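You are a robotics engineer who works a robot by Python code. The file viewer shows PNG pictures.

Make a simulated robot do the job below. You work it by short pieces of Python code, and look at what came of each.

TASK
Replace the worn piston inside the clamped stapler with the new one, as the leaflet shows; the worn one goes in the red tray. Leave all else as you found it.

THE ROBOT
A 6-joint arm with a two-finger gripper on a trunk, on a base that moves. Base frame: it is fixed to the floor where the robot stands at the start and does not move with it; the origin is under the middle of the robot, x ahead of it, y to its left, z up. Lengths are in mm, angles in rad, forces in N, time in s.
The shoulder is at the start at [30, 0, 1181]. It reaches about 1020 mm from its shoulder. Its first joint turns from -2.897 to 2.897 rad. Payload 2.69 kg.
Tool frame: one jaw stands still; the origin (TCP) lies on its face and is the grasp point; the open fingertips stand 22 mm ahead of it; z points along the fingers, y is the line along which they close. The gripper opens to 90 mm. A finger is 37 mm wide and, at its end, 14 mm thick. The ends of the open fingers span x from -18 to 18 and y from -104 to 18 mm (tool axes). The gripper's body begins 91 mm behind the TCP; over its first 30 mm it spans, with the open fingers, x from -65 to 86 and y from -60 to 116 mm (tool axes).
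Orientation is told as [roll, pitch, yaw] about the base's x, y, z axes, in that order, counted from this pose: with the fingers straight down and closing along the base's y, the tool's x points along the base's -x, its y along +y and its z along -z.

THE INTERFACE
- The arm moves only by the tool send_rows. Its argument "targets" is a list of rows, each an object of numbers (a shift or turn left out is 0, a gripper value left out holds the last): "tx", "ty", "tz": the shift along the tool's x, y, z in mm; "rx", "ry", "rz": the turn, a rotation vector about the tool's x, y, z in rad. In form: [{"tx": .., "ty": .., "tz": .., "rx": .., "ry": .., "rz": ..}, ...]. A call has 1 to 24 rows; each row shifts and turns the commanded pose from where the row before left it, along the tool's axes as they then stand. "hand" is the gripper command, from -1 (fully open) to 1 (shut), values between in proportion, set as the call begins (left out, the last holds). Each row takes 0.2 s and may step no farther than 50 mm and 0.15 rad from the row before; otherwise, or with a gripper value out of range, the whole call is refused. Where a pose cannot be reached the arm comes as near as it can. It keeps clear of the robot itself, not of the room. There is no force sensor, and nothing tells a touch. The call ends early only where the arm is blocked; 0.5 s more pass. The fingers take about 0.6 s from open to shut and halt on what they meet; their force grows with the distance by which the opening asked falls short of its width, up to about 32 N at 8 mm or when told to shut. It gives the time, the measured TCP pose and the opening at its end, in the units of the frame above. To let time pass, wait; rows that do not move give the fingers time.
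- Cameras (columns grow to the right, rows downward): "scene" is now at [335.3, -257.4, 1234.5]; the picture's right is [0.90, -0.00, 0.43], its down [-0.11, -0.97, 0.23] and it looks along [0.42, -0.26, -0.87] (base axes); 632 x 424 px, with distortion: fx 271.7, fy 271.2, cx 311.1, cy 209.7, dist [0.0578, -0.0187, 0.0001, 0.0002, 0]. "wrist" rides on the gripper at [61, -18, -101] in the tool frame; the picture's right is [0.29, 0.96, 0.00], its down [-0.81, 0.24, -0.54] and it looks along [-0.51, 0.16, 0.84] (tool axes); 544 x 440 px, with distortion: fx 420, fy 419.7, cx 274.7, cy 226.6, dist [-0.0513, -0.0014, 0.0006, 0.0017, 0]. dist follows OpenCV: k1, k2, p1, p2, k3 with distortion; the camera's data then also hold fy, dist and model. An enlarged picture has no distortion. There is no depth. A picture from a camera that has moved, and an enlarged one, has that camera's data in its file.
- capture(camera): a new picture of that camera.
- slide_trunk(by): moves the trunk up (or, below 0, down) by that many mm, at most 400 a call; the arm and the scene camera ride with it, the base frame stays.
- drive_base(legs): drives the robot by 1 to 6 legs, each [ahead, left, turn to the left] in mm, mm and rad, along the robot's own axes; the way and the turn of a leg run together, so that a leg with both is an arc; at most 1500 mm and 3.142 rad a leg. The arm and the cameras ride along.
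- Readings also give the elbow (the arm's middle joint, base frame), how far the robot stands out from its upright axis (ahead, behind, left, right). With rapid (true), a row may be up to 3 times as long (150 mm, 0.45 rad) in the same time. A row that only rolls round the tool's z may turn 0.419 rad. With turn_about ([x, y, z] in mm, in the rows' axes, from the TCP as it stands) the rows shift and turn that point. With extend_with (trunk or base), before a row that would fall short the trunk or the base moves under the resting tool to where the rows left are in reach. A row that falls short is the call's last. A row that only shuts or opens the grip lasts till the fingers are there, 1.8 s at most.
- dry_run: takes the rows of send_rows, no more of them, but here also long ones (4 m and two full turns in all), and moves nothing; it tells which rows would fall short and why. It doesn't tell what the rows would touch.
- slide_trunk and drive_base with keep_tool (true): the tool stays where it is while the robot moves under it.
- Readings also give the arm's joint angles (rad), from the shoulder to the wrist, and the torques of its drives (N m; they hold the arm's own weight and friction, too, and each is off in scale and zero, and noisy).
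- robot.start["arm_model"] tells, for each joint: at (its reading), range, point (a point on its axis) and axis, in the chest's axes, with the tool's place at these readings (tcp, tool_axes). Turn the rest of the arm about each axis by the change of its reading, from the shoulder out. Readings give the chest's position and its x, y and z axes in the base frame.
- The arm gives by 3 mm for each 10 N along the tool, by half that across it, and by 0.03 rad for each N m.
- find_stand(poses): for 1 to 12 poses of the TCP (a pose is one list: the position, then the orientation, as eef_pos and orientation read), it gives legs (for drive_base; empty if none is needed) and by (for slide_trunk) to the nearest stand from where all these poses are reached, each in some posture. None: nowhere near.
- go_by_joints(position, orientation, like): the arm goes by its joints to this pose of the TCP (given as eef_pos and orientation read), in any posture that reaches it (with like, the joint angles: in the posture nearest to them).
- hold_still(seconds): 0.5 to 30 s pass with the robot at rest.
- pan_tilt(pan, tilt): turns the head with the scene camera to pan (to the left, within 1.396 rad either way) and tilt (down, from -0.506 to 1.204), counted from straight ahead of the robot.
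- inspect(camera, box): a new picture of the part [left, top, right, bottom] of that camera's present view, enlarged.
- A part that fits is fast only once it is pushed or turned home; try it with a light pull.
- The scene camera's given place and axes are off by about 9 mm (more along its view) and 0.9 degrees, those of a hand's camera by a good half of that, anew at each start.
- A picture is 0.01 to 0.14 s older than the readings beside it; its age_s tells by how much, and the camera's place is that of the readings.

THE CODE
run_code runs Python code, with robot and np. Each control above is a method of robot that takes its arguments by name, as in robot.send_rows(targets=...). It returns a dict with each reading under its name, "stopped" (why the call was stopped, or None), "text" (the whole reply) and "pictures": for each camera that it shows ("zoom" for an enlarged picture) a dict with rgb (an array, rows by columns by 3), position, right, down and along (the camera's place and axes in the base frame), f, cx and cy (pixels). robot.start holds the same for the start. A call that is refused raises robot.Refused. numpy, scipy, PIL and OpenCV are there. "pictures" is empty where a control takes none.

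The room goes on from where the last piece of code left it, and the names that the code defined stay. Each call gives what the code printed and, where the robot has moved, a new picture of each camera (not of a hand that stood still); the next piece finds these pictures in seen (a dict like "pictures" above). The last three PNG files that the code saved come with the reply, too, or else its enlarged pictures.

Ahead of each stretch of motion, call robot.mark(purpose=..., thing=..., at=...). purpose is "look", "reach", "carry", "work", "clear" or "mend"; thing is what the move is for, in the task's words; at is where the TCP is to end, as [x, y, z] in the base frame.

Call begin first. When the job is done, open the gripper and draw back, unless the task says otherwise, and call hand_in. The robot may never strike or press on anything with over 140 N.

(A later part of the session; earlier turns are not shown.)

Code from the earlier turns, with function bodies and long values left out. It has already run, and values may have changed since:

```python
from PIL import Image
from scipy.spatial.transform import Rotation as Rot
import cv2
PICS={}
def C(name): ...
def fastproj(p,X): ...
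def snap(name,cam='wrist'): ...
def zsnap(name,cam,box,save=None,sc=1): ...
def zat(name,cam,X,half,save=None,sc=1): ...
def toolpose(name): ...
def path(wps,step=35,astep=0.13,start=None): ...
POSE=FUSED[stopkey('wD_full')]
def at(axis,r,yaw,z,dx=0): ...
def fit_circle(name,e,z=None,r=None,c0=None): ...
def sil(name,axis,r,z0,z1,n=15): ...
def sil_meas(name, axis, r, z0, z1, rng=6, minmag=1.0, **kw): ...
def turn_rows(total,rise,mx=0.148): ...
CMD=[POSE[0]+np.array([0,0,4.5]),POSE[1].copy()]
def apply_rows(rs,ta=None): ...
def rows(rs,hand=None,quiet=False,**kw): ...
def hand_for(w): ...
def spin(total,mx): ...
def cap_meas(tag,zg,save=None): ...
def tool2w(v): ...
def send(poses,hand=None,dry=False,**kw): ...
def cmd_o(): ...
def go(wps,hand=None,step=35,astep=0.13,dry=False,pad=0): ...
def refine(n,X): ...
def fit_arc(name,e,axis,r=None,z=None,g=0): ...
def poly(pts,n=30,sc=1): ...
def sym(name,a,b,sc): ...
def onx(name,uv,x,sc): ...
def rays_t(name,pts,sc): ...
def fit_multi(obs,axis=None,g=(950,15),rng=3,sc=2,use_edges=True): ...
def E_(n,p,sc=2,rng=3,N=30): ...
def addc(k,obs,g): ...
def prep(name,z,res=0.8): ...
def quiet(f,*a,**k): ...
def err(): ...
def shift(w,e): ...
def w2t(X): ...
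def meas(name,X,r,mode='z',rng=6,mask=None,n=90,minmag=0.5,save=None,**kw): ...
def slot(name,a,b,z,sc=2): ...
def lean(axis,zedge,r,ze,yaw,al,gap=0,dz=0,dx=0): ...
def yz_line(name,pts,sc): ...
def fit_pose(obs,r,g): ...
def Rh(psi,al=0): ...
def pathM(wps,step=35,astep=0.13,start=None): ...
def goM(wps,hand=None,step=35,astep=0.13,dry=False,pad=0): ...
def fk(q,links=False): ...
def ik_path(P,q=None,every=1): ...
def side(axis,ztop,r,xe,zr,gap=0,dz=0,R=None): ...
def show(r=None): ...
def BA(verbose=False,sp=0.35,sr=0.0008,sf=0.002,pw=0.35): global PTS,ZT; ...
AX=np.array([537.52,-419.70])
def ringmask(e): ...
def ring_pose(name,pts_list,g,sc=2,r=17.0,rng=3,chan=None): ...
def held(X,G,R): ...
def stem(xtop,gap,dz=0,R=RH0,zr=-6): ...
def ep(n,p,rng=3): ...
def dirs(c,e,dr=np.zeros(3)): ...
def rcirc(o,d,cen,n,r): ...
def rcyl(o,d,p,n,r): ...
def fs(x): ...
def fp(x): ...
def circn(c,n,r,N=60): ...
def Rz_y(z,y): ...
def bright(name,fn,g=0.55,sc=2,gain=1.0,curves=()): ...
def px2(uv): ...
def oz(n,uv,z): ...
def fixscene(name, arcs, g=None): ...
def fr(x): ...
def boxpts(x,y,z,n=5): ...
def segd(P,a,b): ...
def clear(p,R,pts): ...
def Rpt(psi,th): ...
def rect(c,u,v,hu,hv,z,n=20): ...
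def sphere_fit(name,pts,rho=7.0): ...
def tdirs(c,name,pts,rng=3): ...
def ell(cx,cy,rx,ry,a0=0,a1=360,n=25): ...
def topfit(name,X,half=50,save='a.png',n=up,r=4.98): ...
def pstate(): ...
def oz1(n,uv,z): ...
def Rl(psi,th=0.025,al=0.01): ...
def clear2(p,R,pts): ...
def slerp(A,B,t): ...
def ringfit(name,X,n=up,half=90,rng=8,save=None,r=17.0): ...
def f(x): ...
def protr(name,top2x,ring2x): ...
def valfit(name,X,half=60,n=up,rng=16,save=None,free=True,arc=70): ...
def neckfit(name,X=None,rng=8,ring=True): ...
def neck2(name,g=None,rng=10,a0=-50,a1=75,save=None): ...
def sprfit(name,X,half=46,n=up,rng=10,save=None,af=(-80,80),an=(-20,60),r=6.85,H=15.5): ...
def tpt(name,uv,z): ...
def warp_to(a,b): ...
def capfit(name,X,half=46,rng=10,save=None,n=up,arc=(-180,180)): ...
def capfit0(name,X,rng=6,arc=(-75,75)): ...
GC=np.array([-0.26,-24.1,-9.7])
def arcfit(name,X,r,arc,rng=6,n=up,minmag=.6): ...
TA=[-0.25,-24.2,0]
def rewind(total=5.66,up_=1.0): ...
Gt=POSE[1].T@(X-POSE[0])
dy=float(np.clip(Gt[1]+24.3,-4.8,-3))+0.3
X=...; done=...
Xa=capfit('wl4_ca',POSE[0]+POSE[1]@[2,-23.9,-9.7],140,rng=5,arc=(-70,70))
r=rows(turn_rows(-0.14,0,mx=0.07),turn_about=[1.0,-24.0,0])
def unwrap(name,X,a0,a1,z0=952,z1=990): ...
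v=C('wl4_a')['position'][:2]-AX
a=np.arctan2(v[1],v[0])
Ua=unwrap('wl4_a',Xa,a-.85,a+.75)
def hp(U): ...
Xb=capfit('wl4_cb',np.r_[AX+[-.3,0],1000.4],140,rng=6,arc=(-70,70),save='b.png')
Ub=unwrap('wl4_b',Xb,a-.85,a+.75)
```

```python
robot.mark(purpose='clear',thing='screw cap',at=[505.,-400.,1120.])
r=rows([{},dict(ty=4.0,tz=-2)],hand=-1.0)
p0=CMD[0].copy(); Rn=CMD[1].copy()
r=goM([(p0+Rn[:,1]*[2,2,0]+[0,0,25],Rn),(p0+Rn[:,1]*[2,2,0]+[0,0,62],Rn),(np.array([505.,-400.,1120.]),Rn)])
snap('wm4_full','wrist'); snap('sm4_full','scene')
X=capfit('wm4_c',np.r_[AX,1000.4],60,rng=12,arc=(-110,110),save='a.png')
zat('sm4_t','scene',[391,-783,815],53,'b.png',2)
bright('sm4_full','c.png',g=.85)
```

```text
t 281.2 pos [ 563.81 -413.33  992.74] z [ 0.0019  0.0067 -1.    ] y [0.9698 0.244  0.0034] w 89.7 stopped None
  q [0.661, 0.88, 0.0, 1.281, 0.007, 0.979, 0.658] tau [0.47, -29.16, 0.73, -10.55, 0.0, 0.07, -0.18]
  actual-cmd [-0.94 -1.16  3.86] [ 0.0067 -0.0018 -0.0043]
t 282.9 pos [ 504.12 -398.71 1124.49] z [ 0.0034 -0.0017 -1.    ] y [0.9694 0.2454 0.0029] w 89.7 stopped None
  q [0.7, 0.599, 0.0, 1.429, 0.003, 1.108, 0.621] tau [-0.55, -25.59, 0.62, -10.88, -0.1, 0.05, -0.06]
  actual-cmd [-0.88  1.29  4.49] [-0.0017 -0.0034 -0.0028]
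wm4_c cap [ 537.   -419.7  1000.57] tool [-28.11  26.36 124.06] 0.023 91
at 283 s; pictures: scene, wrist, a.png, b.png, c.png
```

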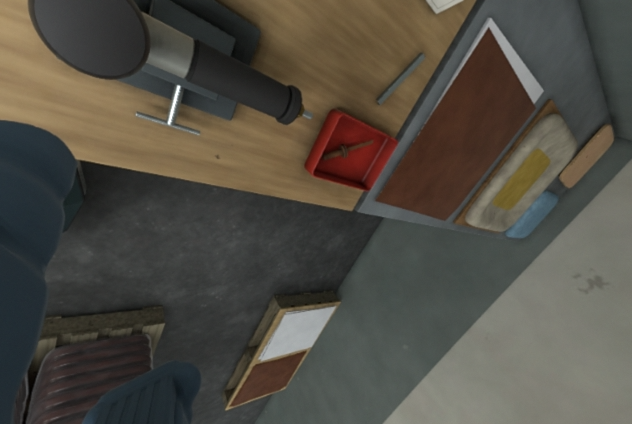

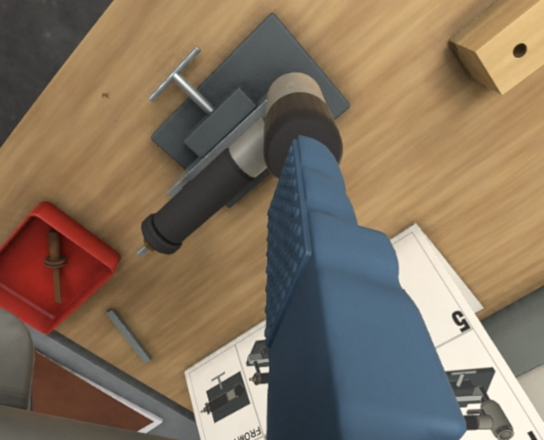

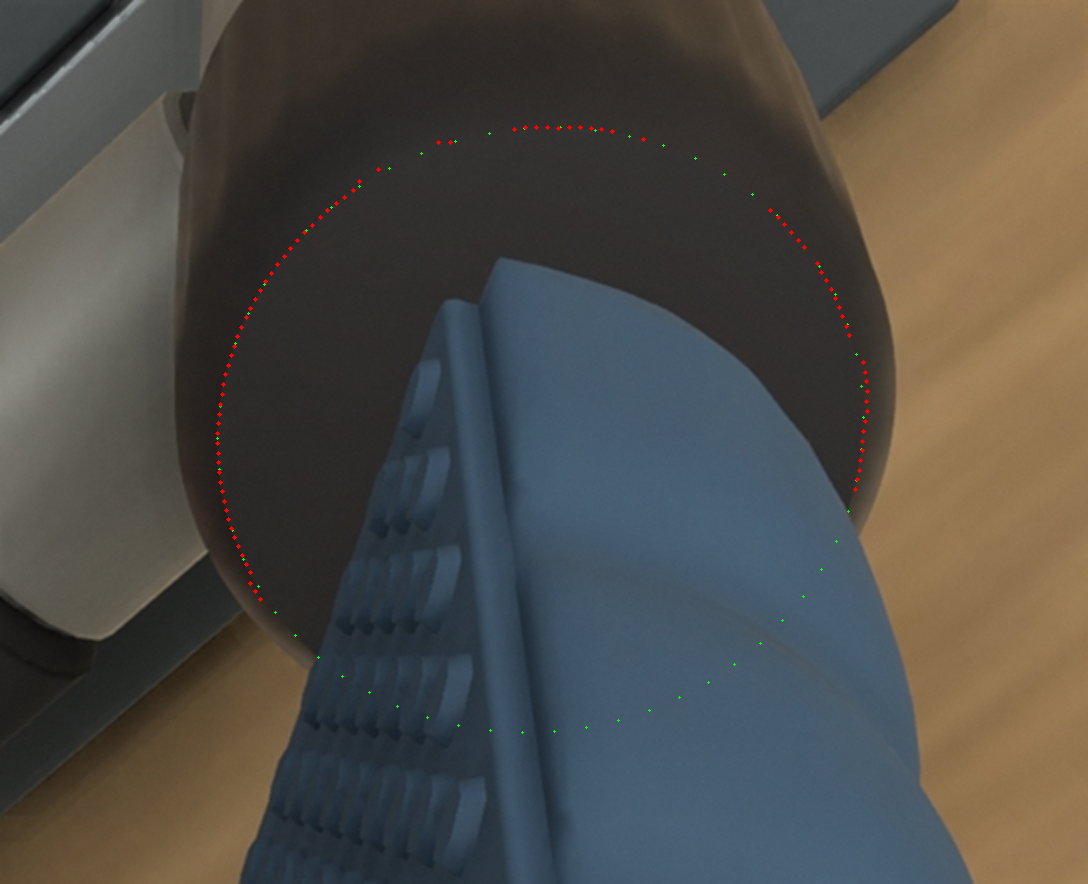

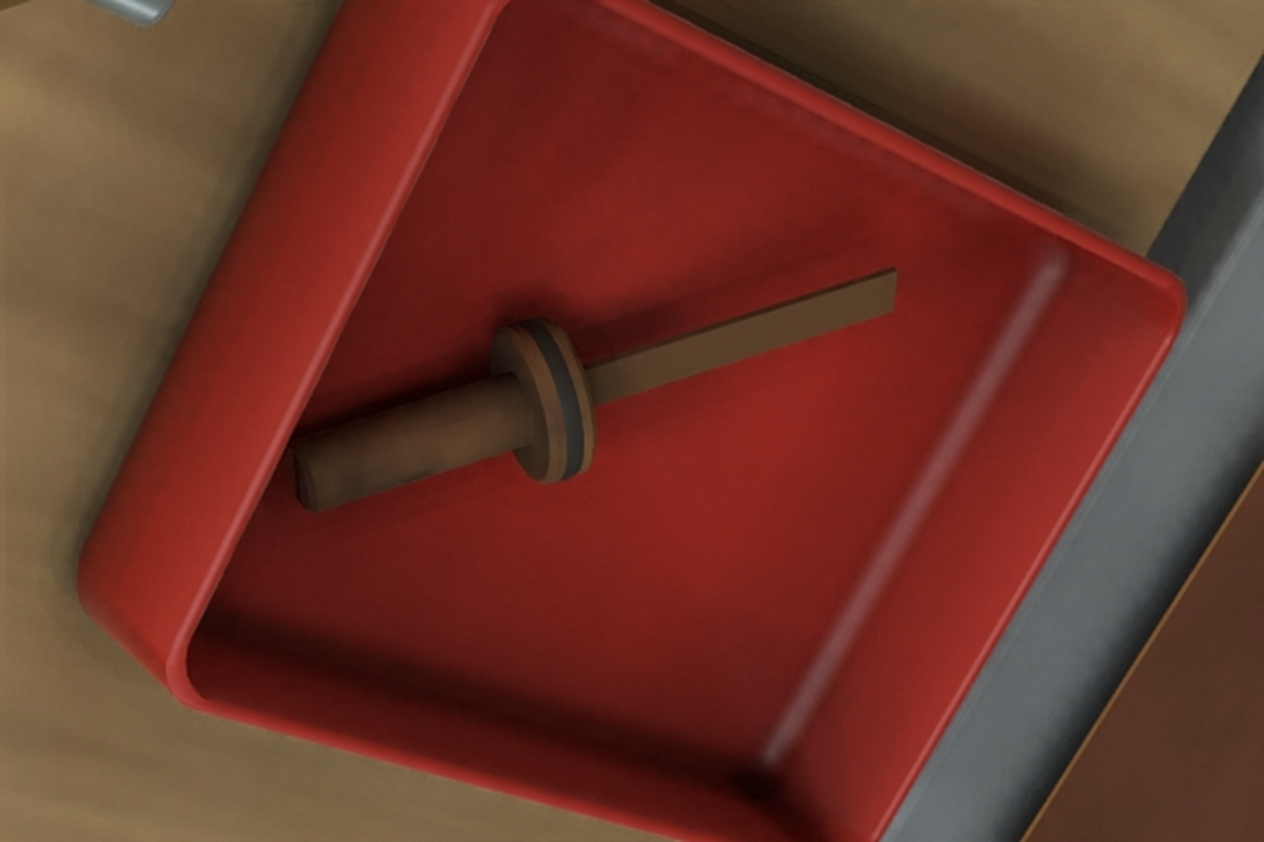

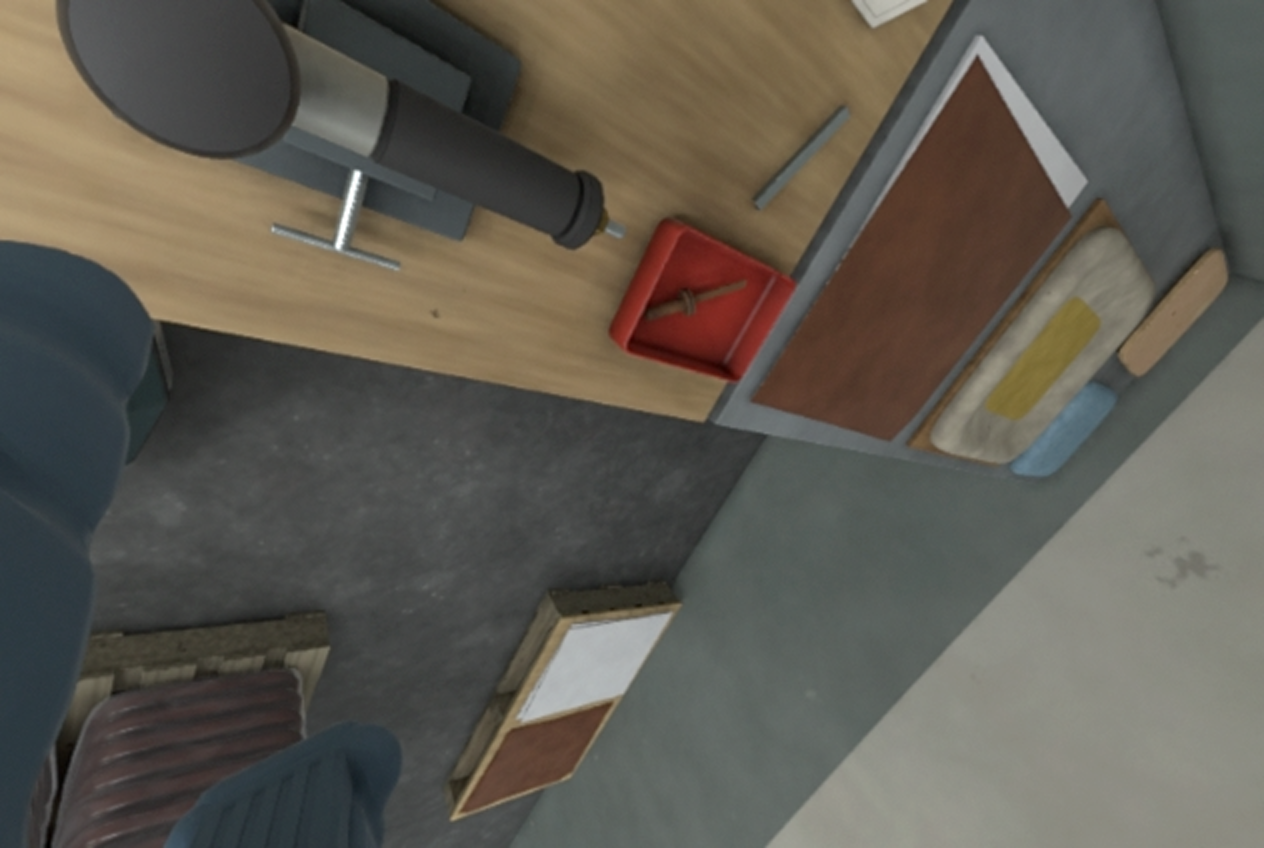

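Request:
hand_in()

```text
Handed in.
```

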